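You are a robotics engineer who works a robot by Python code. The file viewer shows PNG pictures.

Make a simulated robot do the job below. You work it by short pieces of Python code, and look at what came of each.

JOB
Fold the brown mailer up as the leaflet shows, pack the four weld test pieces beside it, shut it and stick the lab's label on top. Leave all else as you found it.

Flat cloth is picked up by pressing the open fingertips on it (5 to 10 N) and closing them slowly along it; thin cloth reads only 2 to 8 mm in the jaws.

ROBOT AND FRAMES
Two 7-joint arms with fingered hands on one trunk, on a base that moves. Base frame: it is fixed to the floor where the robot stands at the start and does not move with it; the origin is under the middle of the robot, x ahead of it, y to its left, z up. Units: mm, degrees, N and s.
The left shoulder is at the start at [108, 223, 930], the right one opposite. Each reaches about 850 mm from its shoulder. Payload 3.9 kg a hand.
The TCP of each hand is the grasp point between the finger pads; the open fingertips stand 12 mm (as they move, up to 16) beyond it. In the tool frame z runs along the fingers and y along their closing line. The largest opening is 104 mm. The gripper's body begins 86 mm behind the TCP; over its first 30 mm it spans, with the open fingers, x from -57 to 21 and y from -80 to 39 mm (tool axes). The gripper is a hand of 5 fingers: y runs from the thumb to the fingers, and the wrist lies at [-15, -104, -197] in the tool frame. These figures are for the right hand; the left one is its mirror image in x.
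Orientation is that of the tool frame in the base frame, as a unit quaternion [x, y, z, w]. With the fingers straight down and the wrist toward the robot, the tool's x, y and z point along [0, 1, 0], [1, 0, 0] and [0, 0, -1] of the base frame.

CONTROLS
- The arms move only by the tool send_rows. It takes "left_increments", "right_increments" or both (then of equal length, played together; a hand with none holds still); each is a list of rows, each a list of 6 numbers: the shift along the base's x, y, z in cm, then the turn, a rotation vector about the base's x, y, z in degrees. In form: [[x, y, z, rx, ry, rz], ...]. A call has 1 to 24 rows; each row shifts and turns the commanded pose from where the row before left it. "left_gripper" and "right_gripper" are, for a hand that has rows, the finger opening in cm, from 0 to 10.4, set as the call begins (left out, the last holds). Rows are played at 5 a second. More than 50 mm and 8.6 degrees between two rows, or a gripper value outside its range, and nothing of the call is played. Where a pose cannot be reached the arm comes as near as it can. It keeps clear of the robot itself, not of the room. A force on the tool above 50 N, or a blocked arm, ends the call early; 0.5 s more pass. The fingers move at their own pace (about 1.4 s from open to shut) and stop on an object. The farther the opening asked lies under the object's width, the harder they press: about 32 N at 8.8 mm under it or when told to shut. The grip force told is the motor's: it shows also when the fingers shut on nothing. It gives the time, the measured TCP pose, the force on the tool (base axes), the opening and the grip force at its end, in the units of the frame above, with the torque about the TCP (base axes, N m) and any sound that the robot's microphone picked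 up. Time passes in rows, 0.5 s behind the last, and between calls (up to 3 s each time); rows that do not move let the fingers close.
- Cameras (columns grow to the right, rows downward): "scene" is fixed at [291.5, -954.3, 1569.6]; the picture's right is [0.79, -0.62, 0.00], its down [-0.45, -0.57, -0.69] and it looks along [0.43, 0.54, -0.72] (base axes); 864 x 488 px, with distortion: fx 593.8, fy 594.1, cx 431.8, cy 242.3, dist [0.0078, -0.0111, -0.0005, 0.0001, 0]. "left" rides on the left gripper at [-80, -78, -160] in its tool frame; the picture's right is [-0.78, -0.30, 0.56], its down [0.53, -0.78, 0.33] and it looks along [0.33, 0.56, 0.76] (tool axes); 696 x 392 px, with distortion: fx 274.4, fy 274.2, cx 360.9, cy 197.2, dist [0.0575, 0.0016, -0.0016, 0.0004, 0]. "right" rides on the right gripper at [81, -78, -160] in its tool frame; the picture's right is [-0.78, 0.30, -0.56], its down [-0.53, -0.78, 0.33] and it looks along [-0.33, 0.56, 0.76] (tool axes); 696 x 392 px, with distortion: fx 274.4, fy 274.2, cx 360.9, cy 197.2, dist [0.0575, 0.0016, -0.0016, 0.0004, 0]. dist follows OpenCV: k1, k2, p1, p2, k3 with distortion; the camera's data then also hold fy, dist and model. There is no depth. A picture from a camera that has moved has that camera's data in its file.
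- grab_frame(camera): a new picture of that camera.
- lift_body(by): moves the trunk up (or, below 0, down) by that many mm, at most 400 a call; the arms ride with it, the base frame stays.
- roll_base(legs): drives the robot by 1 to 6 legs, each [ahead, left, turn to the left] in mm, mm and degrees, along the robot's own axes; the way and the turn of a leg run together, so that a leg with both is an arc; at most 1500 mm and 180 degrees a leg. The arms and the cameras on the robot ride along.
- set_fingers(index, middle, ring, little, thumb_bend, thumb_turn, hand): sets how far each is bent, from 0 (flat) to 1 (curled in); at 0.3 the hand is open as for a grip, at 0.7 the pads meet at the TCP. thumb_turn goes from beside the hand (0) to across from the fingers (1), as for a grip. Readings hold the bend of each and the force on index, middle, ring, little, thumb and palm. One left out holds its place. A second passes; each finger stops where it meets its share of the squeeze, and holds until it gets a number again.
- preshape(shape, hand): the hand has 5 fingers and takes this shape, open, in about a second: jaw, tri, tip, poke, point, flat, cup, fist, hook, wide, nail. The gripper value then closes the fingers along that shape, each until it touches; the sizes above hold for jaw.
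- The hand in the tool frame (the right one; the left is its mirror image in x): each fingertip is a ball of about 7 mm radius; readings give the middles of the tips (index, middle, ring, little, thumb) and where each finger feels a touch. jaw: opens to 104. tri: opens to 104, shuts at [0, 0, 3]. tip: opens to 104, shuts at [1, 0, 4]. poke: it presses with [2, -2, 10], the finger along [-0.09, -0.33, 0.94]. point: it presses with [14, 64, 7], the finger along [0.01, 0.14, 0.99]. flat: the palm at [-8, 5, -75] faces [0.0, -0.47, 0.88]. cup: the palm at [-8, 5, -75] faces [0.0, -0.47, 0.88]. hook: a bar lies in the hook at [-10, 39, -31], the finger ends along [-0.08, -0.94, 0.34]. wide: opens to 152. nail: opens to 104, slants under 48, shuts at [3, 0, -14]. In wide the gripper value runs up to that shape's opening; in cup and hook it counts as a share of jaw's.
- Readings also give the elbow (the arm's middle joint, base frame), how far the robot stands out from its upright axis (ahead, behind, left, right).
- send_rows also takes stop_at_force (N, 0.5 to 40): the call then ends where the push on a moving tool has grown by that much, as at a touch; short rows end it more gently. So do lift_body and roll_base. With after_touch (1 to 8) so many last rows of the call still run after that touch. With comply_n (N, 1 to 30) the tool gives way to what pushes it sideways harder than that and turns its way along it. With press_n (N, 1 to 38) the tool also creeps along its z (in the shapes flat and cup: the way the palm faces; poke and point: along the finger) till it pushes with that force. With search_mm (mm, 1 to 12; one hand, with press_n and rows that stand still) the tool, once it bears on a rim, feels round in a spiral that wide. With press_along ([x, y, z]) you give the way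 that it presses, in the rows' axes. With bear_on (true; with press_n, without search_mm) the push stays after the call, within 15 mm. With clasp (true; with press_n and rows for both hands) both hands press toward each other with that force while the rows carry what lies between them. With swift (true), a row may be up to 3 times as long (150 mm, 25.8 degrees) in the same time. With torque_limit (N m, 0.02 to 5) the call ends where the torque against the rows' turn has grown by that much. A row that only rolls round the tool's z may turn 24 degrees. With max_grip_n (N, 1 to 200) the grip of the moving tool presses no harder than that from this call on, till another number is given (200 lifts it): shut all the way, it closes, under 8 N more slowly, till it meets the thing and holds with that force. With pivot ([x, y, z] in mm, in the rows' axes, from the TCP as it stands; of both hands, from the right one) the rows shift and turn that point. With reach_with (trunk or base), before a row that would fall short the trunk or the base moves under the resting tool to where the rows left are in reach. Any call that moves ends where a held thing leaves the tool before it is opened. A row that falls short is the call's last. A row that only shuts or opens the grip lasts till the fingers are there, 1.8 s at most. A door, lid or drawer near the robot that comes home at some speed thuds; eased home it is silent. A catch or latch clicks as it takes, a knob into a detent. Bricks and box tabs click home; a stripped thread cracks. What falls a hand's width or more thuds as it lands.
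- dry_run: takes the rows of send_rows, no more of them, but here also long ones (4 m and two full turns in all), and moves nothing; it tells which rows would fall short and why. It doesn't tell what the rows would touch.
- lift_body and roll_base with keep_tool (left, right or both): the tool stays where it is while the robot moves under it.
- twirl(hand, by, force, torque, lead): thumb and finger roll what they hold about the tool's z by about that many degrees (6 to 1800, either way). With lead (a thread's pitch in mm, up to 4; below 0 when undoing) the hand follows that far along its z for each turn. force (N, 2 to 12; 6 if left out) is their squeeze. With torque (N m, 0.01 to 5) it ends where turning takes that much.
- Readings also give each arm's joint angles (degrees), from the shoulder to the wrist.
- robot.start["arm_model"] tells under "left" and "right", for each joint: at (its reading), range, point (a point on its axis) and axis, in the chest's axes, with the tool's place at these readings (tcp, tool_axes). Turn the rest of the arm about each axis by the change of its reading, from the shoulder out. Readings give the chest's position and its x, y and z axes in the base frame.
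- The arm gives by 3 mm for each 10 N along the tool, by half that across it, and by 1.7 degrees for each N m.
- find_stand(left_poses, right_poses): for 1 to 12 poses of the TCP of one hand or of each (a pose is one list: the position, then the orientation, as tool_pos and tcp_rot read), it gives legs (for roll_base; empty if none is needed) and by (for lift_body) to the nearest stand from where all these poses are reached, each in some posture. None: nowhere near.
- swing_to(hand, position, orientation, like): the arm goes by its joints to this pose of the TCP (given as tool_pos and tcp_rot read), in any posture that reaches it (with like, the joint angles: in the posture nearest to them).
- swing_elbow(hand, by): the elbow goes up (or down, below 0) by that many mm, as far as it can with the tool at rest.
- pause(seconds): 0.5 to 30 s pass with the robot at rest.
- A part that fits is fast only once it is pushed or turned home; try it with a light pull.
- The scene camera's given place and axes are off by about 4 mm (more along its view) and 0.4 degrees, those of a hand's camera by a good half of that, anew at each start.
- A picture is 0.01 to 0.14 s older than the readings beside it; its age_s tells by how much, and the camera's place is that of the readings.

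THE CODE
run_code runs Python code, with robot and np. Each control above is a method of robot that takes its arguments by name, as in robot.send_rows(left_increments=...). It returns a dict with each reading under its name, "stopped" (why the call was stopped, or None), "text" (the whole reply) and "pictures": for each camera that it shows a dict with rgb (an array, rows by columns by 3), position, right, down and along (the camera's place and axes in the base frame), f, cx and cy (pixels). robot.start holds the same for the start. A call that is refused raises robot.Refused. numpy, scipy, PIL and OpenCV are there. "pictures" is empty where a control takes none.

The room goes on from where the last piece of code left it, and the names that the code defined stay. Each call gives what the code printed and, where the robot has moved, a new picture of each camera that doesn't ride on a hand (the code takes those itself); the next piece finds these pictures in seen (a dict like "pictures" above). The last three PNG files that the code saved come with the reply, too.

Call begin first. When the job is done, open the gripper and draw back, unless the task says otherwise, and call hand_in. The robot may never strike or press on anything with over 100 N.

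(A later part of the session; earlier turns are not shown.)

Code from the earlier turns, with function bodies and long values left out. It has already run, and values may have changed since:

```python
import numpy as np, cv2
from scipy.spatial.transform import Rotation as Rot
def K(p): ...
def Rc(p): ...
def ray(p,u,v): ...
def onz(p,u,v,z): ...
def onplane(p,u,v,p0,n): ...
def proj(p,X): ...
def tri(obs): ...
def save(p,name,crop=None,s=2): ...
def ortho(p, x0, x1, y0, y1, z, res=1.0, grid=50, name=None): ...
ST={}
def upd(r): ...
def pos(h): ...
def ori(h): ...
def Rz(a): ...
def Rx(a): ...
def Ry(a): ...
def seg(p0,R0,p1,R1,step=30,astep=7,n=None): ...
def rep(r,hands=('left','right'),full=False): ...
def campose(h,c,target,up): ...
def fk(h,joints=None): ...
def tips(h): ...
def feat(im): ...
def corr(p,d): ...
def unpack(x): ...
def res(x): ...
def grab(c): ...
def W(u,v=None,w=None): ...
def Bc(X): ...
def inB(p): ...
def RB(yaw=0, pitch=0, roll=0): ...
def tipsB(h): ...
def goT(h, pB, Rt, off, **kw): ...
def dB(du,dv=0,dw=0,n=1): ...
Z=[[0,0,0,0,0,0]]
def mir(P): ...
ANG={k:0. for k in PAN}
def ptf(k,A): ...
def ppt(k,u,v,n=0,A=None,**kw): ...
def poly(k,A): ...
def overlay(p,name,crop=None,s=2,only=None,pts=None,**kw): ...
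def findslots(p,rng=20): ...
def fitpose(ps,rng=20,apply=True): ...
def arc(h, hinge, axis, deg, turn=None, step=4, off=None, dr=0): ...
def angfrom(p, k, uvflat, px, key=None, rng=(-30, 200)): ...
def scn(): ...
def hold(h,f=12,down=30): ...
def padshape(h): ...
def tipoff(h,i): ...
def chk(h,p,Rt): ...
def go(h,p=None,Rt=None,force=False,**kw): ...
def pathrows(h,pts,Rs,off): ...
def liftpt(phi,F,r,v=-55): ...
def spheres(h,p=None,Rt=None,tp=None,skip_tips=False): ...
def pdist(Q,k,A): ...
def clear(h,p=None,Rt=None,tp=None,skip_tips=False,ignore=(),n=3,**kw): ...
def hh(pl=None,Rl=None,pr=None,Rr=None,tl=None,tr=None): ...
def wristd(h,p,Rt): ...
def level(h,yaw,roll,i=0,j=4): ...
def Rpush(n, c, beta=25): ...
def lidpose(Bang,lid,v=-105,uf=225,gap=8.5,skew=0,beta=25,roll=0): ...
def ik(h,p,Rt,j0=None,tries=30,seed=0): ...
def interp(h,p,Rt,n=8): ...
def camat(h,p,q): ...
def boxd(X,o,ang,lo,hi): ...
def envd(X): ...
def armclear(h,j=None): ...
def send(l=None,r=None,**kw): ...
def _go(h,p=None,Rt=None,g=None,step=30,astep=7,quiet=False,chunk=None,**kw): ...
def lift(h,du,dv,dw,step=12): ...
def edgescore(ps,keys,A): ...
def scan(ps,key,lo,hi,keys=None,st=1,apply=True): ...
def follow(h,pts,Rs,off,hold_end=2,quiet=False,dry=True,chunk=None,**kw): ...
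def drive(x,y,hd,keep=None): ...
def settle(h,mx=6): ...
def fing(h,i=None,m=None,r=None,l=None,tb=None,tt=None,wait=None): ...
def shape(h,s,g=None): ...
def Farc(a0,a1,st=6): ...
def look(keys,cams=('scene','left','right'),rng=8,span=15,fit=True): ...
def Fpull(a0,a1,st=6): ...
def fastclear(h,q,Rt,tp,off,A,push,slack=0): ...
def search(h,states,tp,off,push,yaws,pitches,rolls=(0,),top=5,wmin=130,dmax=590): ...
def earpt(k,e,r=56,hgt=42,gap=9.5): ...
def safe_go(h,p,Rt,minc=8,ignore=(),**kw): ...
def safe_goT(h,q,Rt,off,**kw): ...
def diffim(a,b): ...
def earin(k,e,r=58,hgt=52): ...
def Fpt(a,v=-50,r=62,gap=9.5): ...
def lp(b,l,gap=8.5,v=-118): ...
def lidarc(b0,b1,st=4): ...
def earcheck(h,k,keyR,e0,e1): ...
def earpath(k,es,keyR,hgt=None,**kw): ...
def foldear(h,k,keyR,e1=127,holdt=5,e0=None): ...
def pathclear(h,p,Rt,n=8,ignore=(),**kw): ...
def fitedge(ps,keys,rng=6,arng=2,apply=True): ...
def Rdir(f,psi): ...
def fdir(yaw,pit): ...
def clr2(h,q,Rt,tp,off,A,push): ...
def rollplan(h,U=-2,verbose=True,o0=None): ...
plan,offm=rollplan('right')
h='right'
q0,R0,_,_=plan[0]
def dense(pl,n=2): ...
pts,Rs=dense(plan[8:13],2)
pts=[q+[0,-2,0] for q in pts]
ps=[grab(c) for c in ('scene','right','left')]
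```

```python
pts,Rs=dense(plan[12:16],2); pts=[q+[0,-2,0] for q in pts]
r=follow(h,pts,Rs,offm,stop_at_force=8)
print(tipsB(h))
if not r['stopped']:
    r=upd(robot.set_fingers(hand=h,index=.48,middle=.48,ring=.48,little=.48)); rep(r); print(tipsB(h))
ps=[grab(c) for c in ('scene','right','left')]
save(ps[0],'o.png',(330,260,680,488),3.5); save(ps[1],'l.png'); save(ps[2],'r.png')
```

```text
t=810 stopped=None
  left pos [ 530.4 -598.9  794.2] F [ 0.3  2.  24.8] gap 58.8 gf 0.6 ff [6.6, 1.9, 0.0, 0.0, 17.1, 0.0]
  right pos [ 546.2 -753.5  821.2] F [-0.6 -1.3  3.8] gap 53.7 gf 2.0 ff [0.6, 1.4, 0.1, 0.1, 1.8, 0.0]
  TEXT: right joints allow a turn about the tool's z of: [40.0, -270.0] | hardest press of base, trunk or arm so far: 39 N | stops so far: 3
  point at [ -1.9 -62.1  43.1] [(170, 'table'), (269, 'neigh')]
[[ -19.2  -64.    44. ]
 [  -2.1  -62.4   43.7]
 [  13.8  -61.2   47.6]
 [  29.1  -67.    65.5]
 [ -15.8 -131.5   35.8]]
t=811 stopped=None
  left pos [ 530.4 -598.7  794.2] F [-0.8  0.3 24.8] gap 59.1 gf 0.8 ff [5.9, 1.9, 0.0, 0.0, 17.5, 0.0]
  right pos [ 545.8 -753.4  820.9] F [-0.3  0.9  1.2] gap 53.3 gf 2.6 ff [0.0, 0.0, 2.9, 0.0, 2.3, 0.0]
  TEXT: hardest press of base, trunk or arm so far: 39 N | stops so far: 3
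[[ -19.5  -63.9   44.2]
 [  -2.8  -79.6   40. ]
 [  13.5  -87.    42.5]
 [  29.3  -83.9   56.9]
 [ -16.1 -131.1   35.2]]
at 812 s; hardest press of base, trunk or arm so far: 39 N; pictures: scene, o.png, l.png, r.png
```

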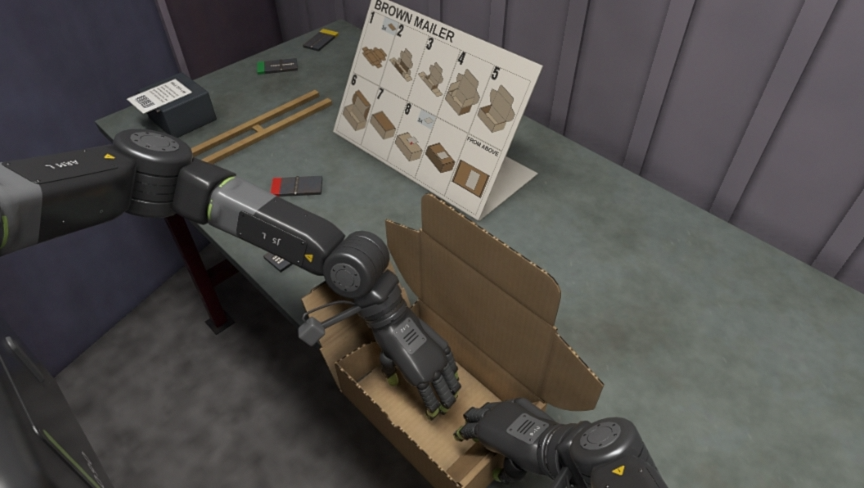

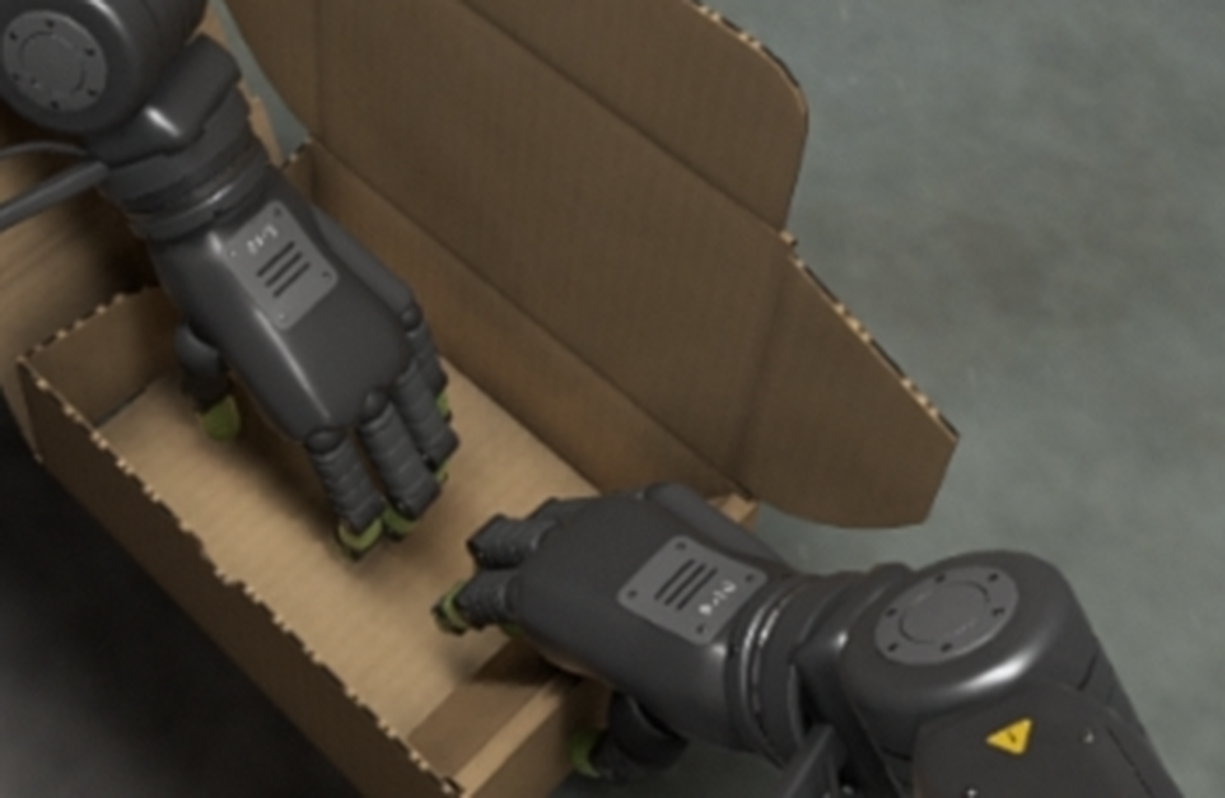

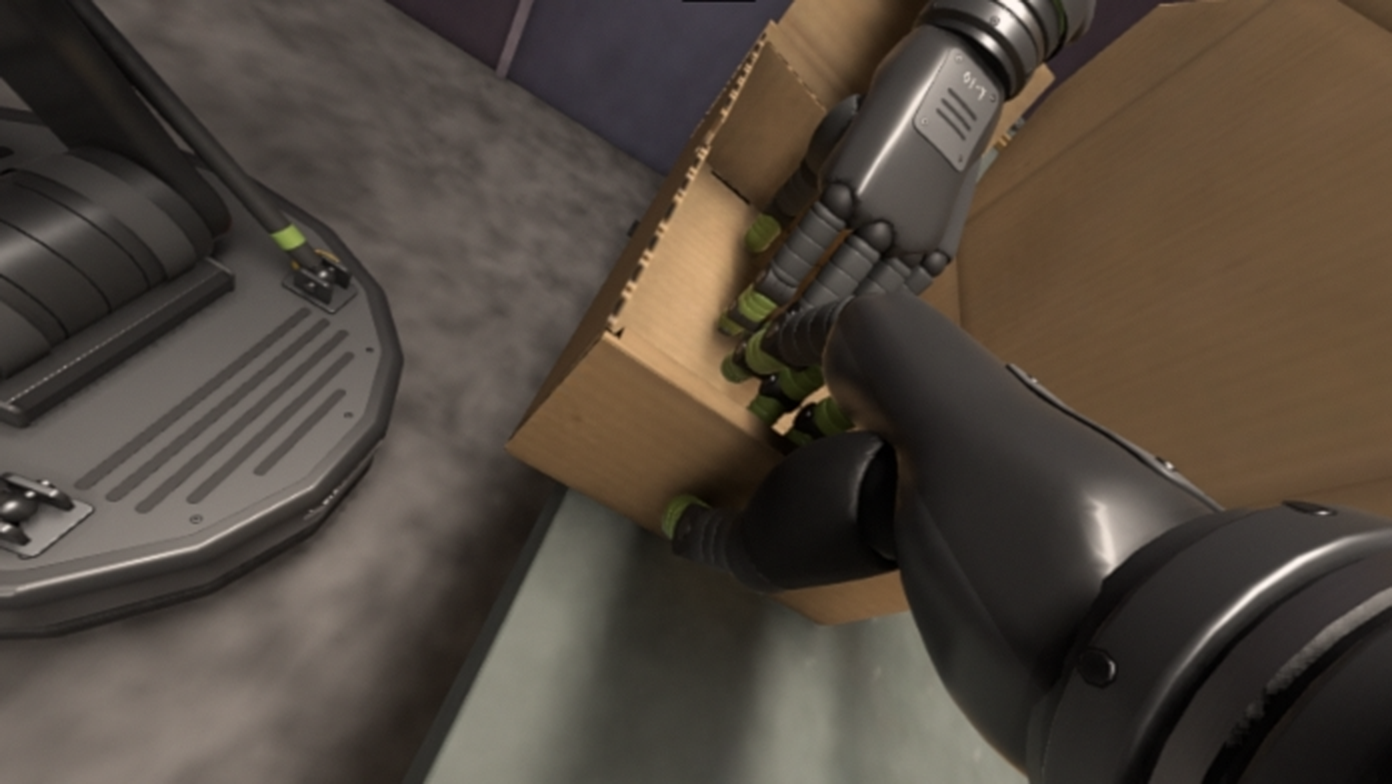

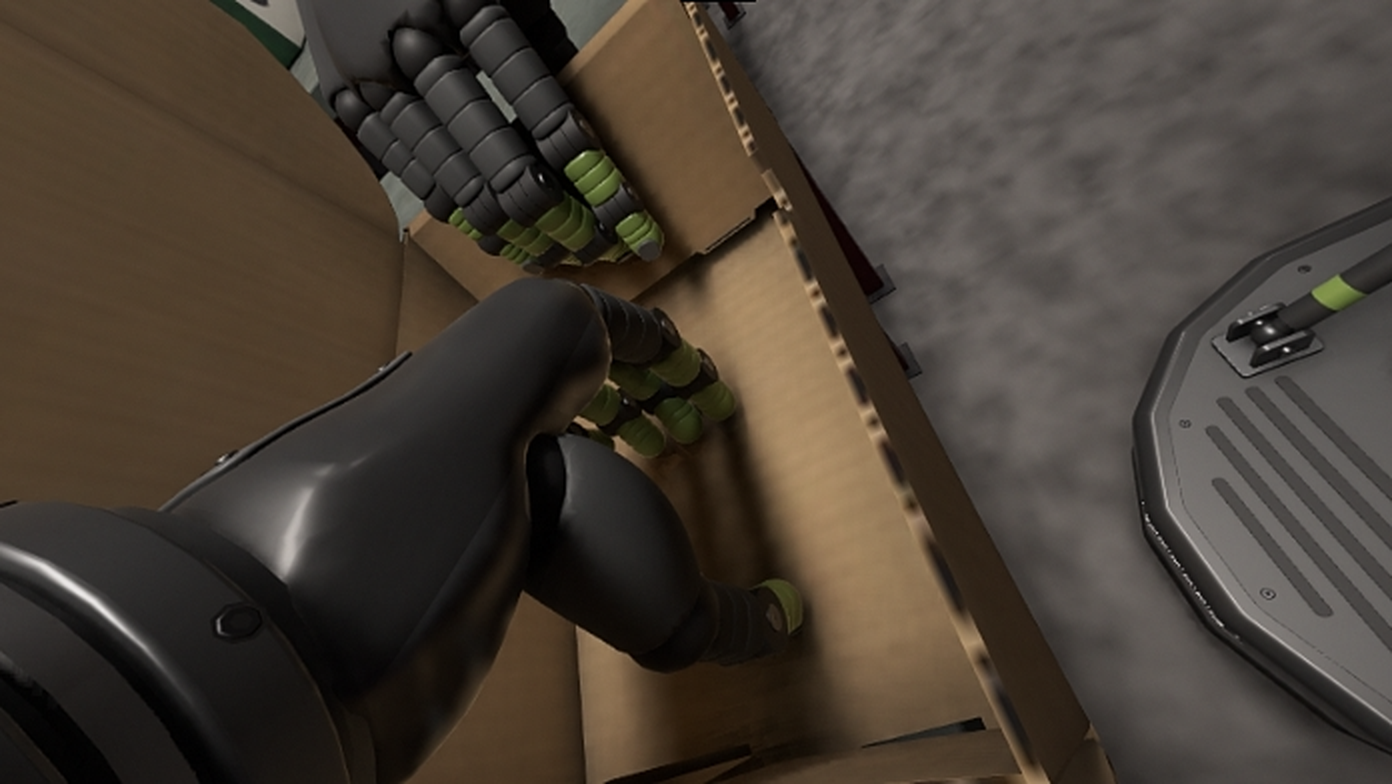

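```python
r=upd(robot.set_fingers(hand=h,index=.7,middle=.7,ring=.7,little=.62)); rep(r); print(tipsB(h))
r=upd(robot.pause(seconds=1.5)); rep(r); print(tipsB(h))
ps=[grab(c) for c in ('scene','right','left')]
save(ps[0],'o.png',(330,260,680,488),3.5); save(ps[1],'l.png'); save(ps[2],'r.png')
```

```text
t=813 stopped=None
  left pos [ 530.4 -598.4  794.2] F [-1.2 -0.9 25.1] gap 59.4 gf 0.9 ff [5.2, 2.1, 0.0, 0.0, 18.0, 0.0]
  right pos [ 545.8 -751.2  822.1] F [-0.3  6.9  1.9] gap 19.5 gf 8.9 ff [5.9, 4.9, 0.8, 0.2, 5.7, 0.1]
  TEXT: hardest press of base, trunk or arm so far: 39 N | stops so far: 3
[[ -20.4  -98.1   35.8]
 [  -1.1  -98.5   35.6]
 [  14.4  -99.4   42.9]
 [  27.7 -104.    56.4]
 [ -16.7 -132.    35.9]]
t=814 stopped=None
  left pos [ 533.  -598.5  793. ] F [-1.3  0.1 24.7] gap 59.7 gf 0.3 ff [5.0, 2.2, 0.0, 0.0, 18.2, 0.0]
  right pos [ 546.  -748.7  820.6] F [-0.5  8.8  2.4] gap 18.5 gf 10.5 ff [6.4, 3.7, 4.4, 0.1, 6.6, 0.0]
  TEXT: hardest press of base, trunk or arm so far: 39 N | stops so far: 3
[[ -19.6  -97.9   34.1]
 [  -1.3  -95.9   33.9]
 [  14.8  -98.8   40.2]
 [  30.3  -97.2   54. ]
 [ -16.4 -130.7   33.3]]
at 814 s; hardest press of base, trunk or arm so far: 39 N; pictures: scene, o.png, l.png, r.png
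```

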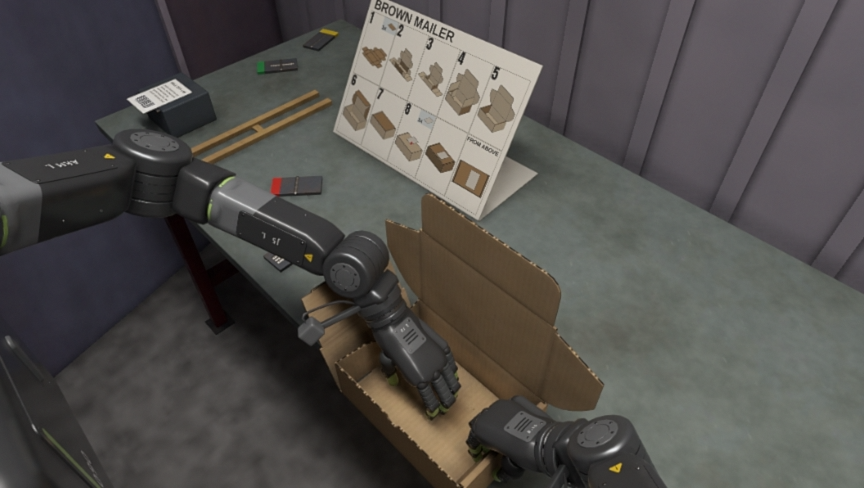

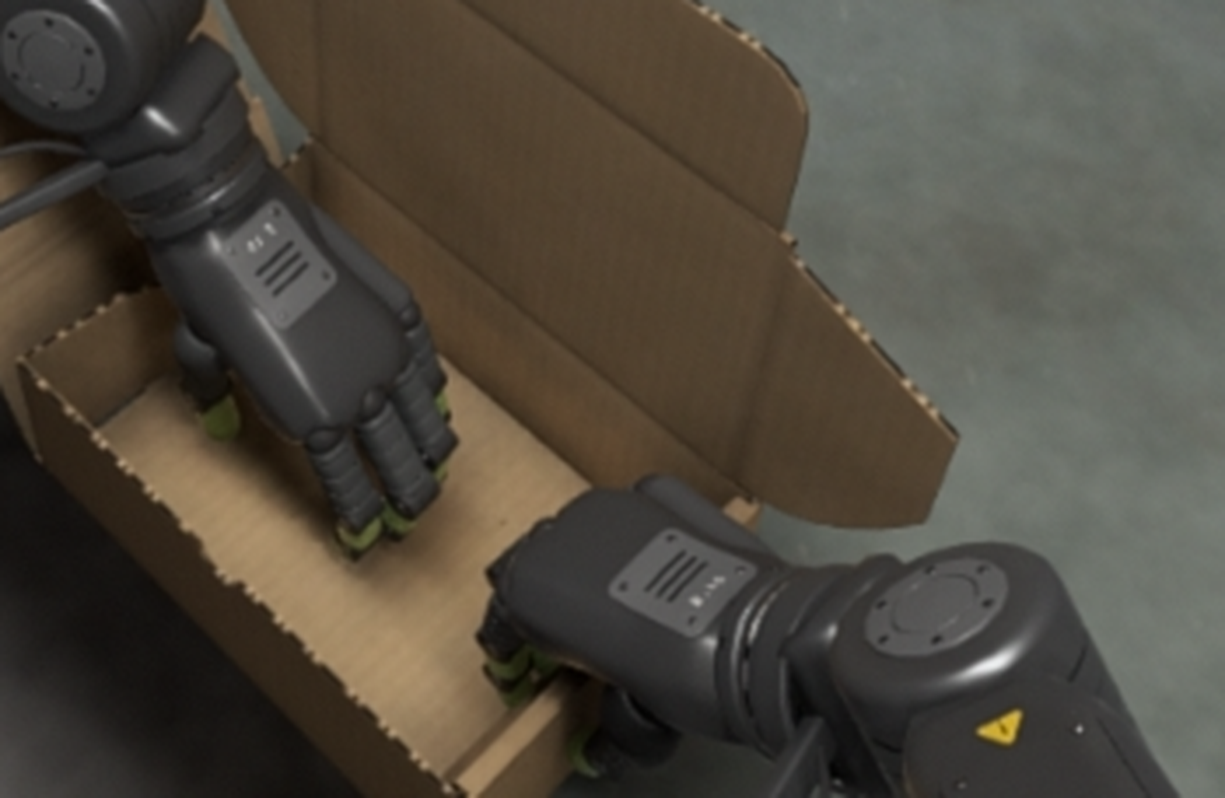

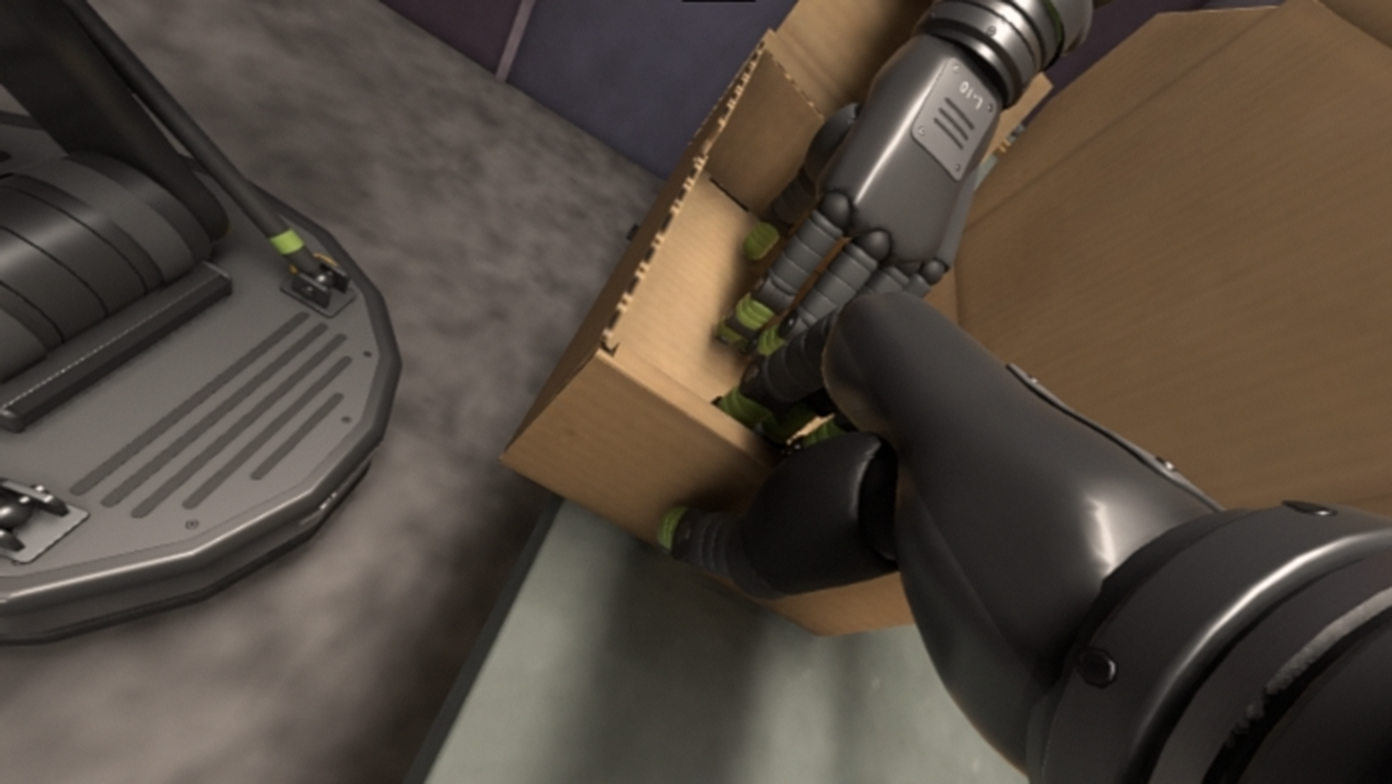

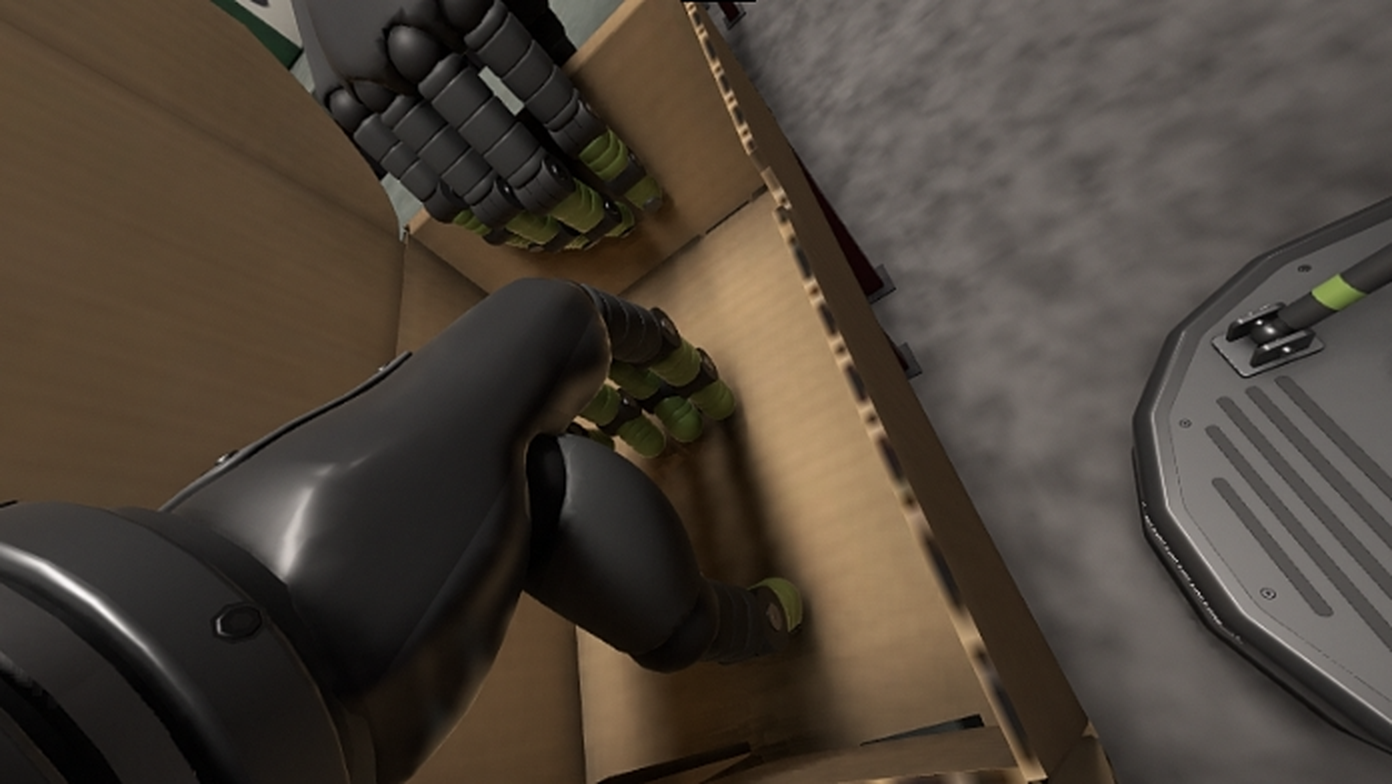

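```python
print(Bc(pos(h)))
r=send(r=Z*10,rg=0.0); print(r['text'][-600:]); print(tipsB(h), ST['left_force'])
ps=[grab(c) for c in ('scene','right','left')]
save(ps[0],'o.png',(330,260,680,488),3.5); save(ps[1],'l.png'); save(ps[2],'r.png')
```

```text
[ -12.6 -116.5   39.6]
t=817 stopped=None
  right pos [ 546.1 -752.7  820.9] F [-1.   2.3 -0.6] gap 2.1 gf 31.7 ff [15.7, 8.2, 4.3, 5.1, 31.6, 0.0]
  TEXT: right joints allow a turn about the tool's z of: [40.0, -270.0] | hardest press of base, trunk or arm so far: 39 N | stops so far: 3
ight_touch: [[7.0, 4.0, 5.0], [-10.0, 4.1, 2.7], [-27.2, 5.1, -1.6], [-42.7, 6.9, -11.6], [3.3, -4.3, 3.1]]
right_joint angles: [88.7, 46.3, -126.6, 91.0, -31.7, 34.5, 87.1]
right_elbow: [410.8, -1047.0, 1192.8]
right joints allow a turn about the tool's z of: [40.0, -270.0]
trunk travel left (down, up): [-327.0, 64.0]
robot x, y, heading: [126.0, -619.0, 4.7]
stands out: [475.0, 351.0, 421.0, 529.0]
chest position: [96.7, -625.3, 1212.1]
chest axes: [[0.9964, 0.0832, -0.0155], [-0.0832, 0.9965, 0.0005], [0.0155, 0.0008, 0.9999]]
hardest press of base, trunk or arm so far: 39 N
stops so far: 3
[[ -19.  -110.9   36.5]
 [  -2.8 -109.5   37. ]
 [  14.1 -110.4   41. ]
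 [  30.2 -110.    53.6]
 [ -15.7 -128.9   35.5]] [-1.0, 0.1, 25.4]
at 817 s; hardest press of base, trunk or arm so far: 39 N; pictures: scene, o.png, l.png, r.png
```

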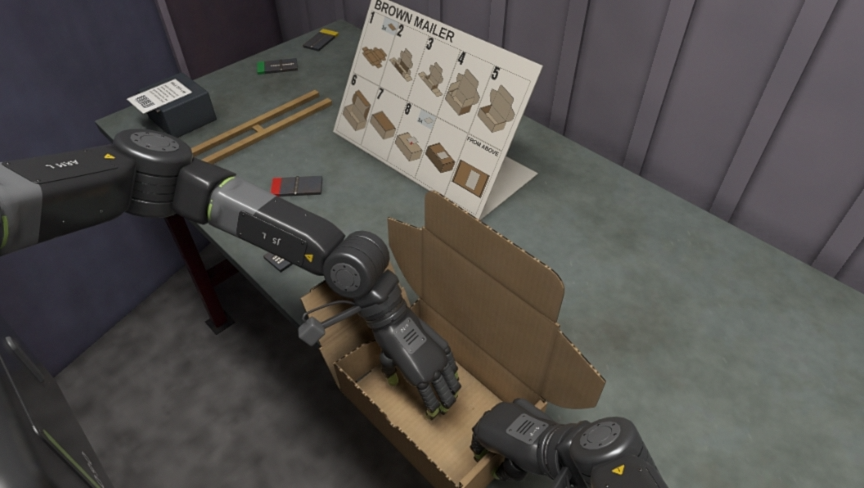

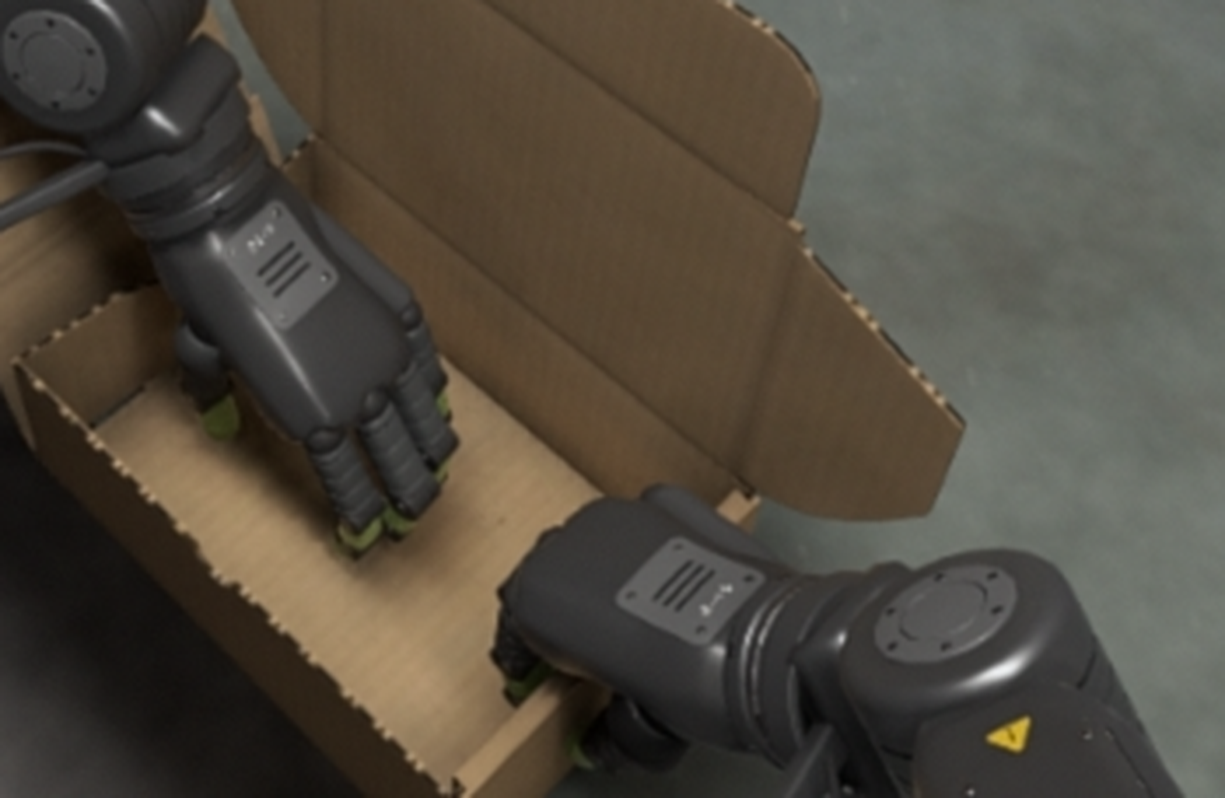

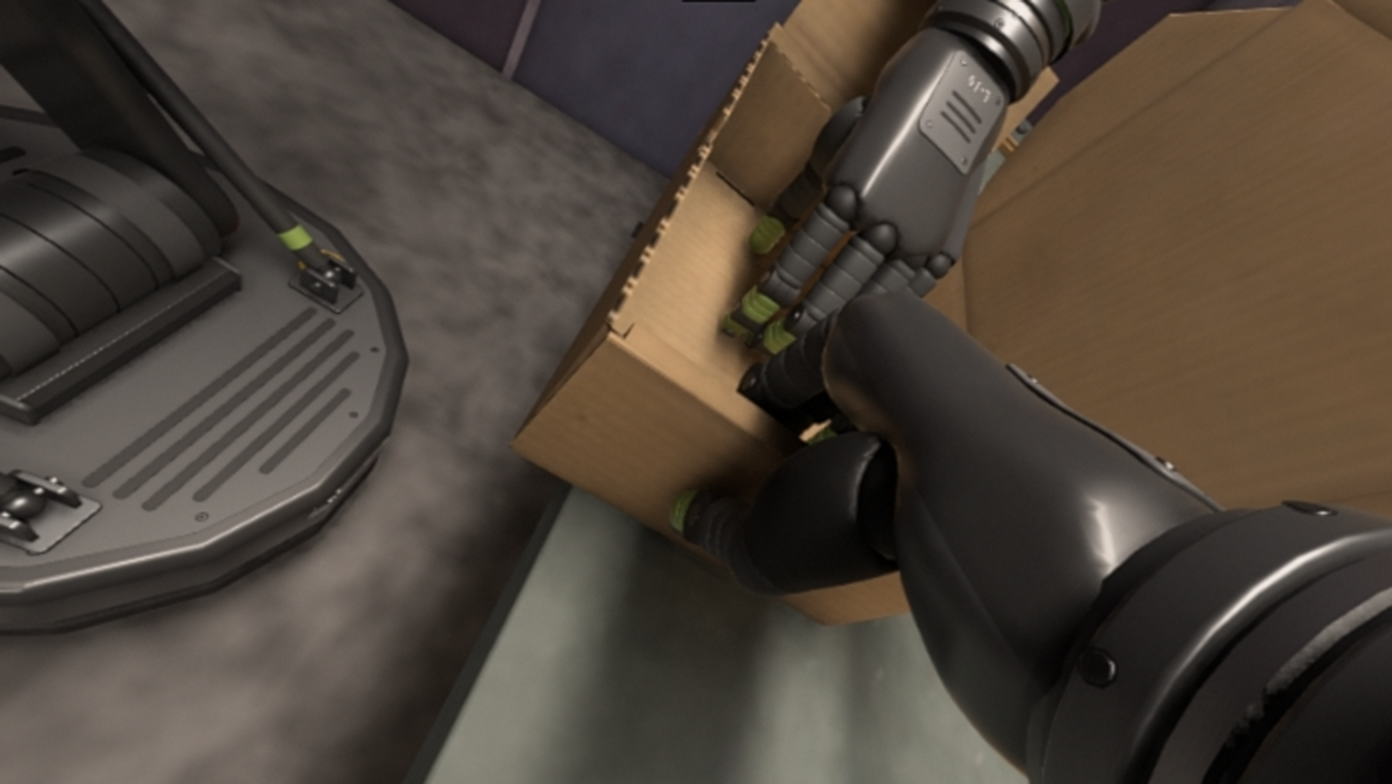

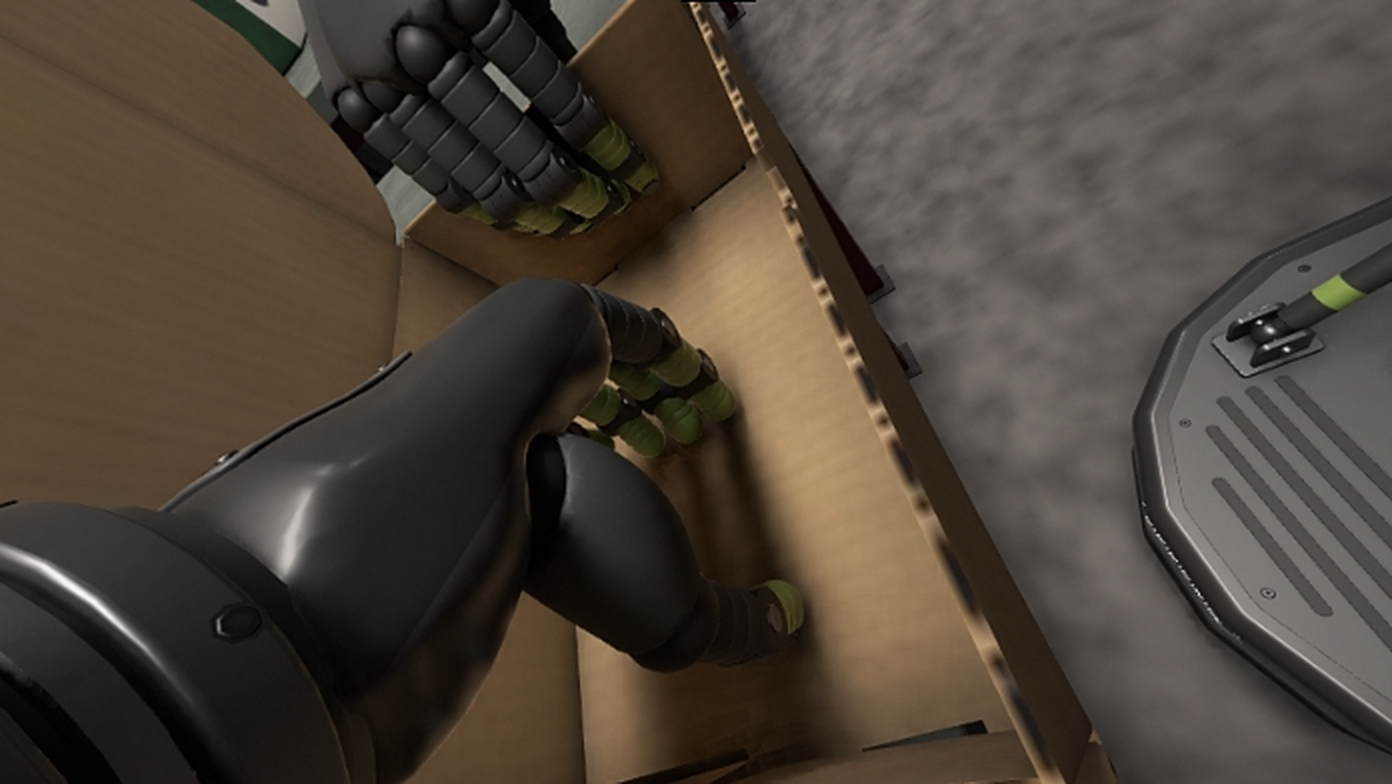

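```python
print([l for l in r['text'].split('\n') if any(w in l.lower() for w in ('sound','click','heard','micro'))], [k for k in r.keys() if not k.startswith(('left','right'))])
r=upd(robot.pause(seconds=5)); rep(r)
r=send(r=Z*6,rg=4.5); print(tipsB(h))
ps=[grab(c) for c in ('scene','right','left')]
save(ps[0],'o.png',(330,260,680,488),3.5); save(ps[1],'l.png'); save(ps[2],'r.png',(180,0,440,180),5)
```

```text
[] ['stopped', 'text', 'clock', 'trunk travel left (down, up)', 'robot x, y, heading', 'stands out', 'chest position', 'chest axes', 'hardest press of base, trunk or arm so far', 'stops so far', 'pictures']
t=822 stopped=None
  left pos [ 533.  -598.8  793. ] F [ 0.2  1.3 25.8] gap 59.0 gf 1.0 ff [6.0, 1.9, 0.0, 0.0, 18.2, 0.1]
  right pos [ 545.8 -753.2  820.6] F [-0.5  3.1  0.3] gap 1.1 gf 32.1 ff [12.2, 8.6, 4.2, 6.9, 29.4, 0.1]
  TEXT: hardest press of base, trunk or arm so far: 39 N | stops so far: 3
t=824 stopped=None
  right pos [ 546.9 -754.1  820. ] F [0.5 0.1 0.8] gap 43.9 gf 0.0 ff [0.0, 0.1, 0.0, 0.1, 0.0, 0.0]
  TEXT: right joints allow a turn about the tool's z of: [40.0, -270.0] | hardest press of base, trunk or arm so far: 39 N | stops so far: 3
[[ -18.5  -92.    37.7]
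 [  -1.   -92.8   38.8]
 [  14.9  -92.8   41.9]
 [  30.4  -91.5   53.8]
 [ -12.  -152.1   32.4]]
at 825 s; hardest press of base, trunk or arm so far: 39 N; pictures: scene, o.png, l.png, r.png
```

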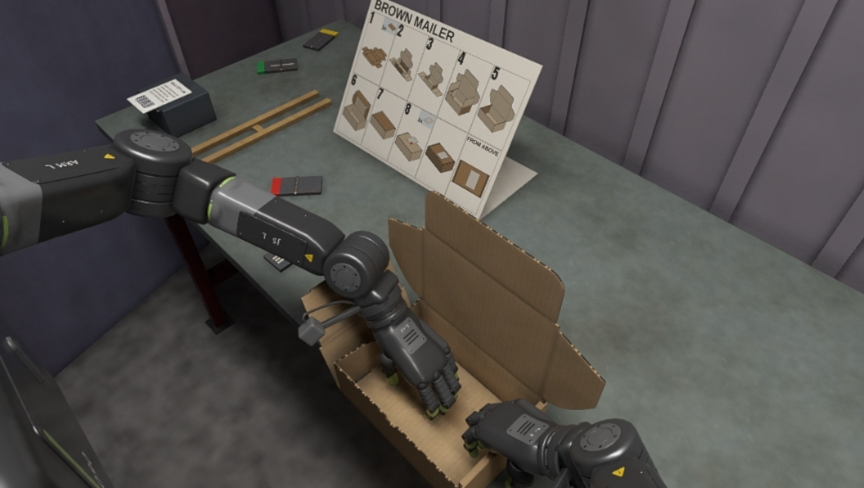

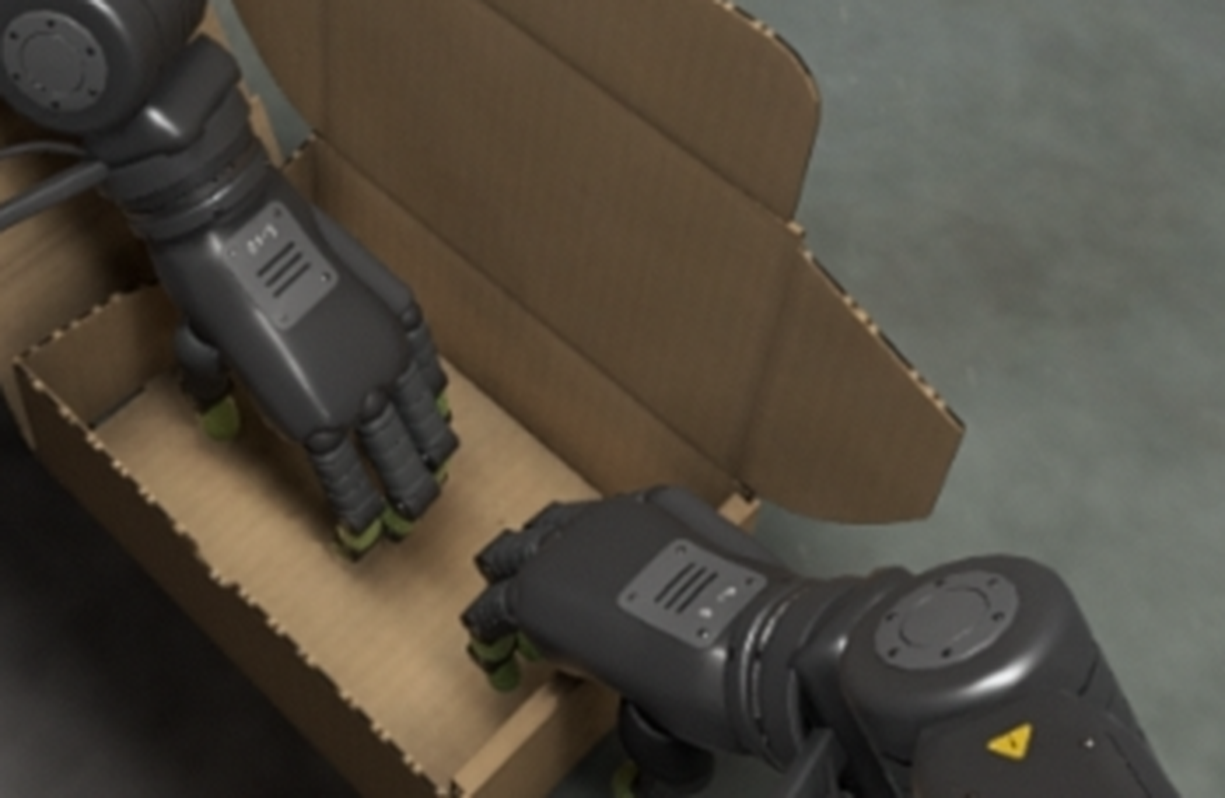

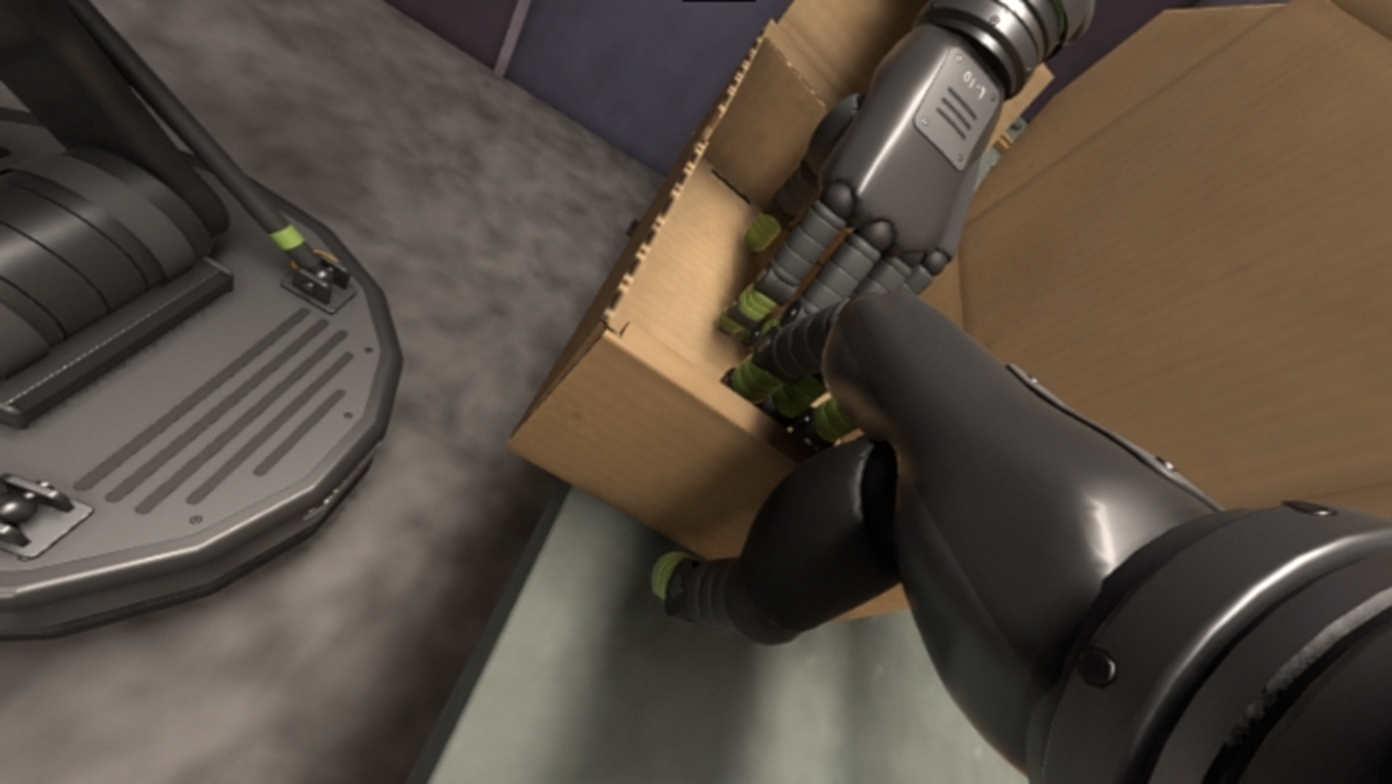

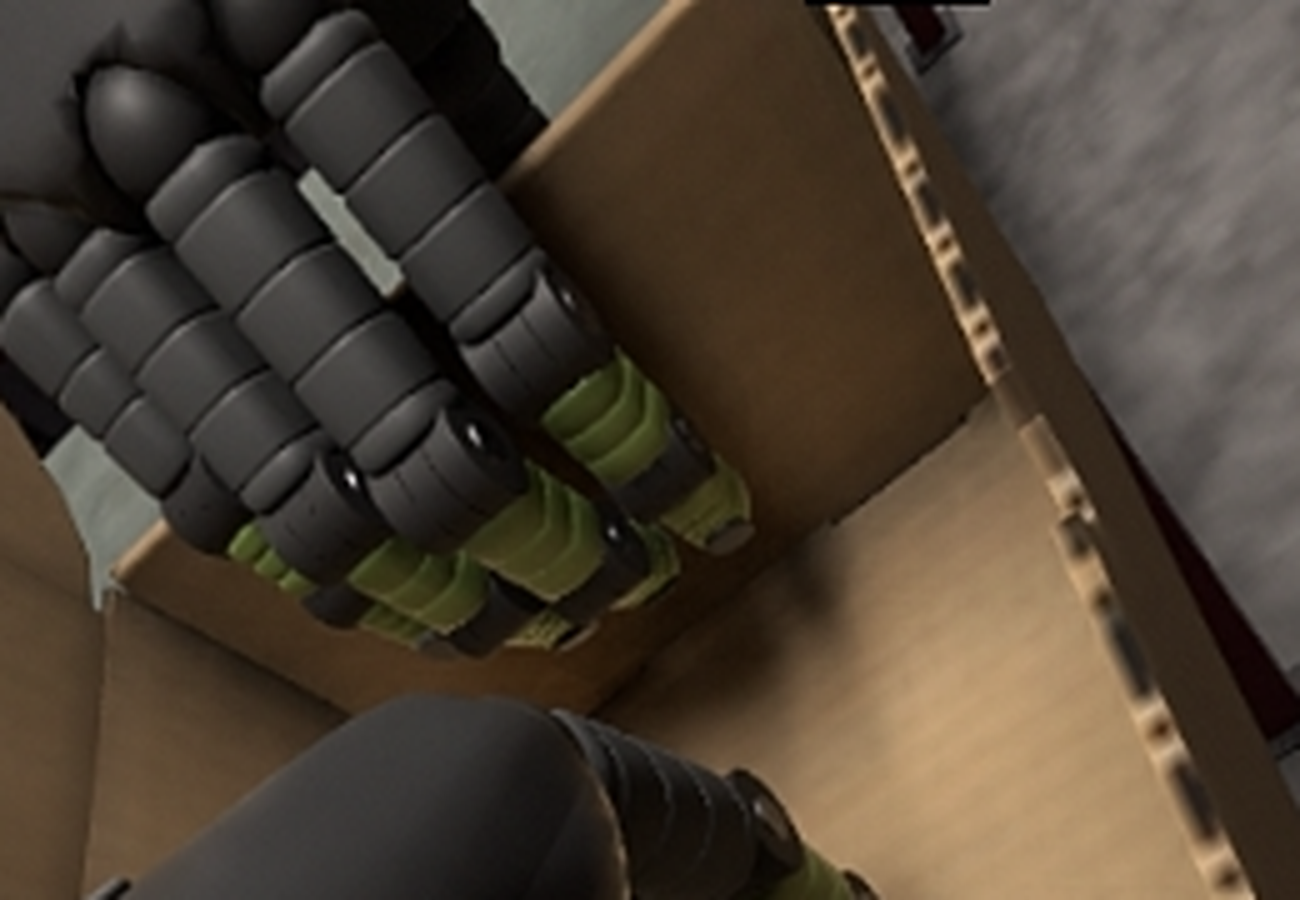

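```python
print([k for k in ST if not k.startswith(('left','right','stopped','the '))])
ANG.update(oR=90,bR=90,iR=90)
lift('right',0,0,75,step=15)
ps=[grab(c) for c in ('scene','right','left')]
fitedge(ps,['floor','F','B','oR','eFL','eBL'],3,1)
scan(ps,'B',80,95,['B','lid','wL','wR','flap'],.5);scan(ps,'lid',-10,10,['lid','wL','wR','flap'],.5);scan(ps,'flap',-10,15,['flap'],.5);scan(ps,'F',80,95,['F','eFL'],.5)
save(ps[0],'o.png',(330,260,680,488),3.5); overlay(ps[1],'l.png',(0,0,696,392),2); save(ps[2],'r.png',(180,0,440,180),5)
```

```text
['text', 'clock', 'trunk travel left (down, up)', 'robot x, y, heading', 'stands out', 'chest position', 'chest axes', 'arm_model', 'stops so far', 'cut short', 'hardest press of base, trunk or arm so far']
fitedge [-0.2  0.1  0.1] score 0.47 from 0.47
B 89.5 score 0.33 next 0.12
lid -1.0 score 0.34 next 0.12
flap 0.5 score 0.44 next 0.36
F 88.0 score 0.67 next 0.46
at 826 s; hardest press of base, trunk or arm so far: 39 N; pictures: scene, o.png, l.png, r.png
```

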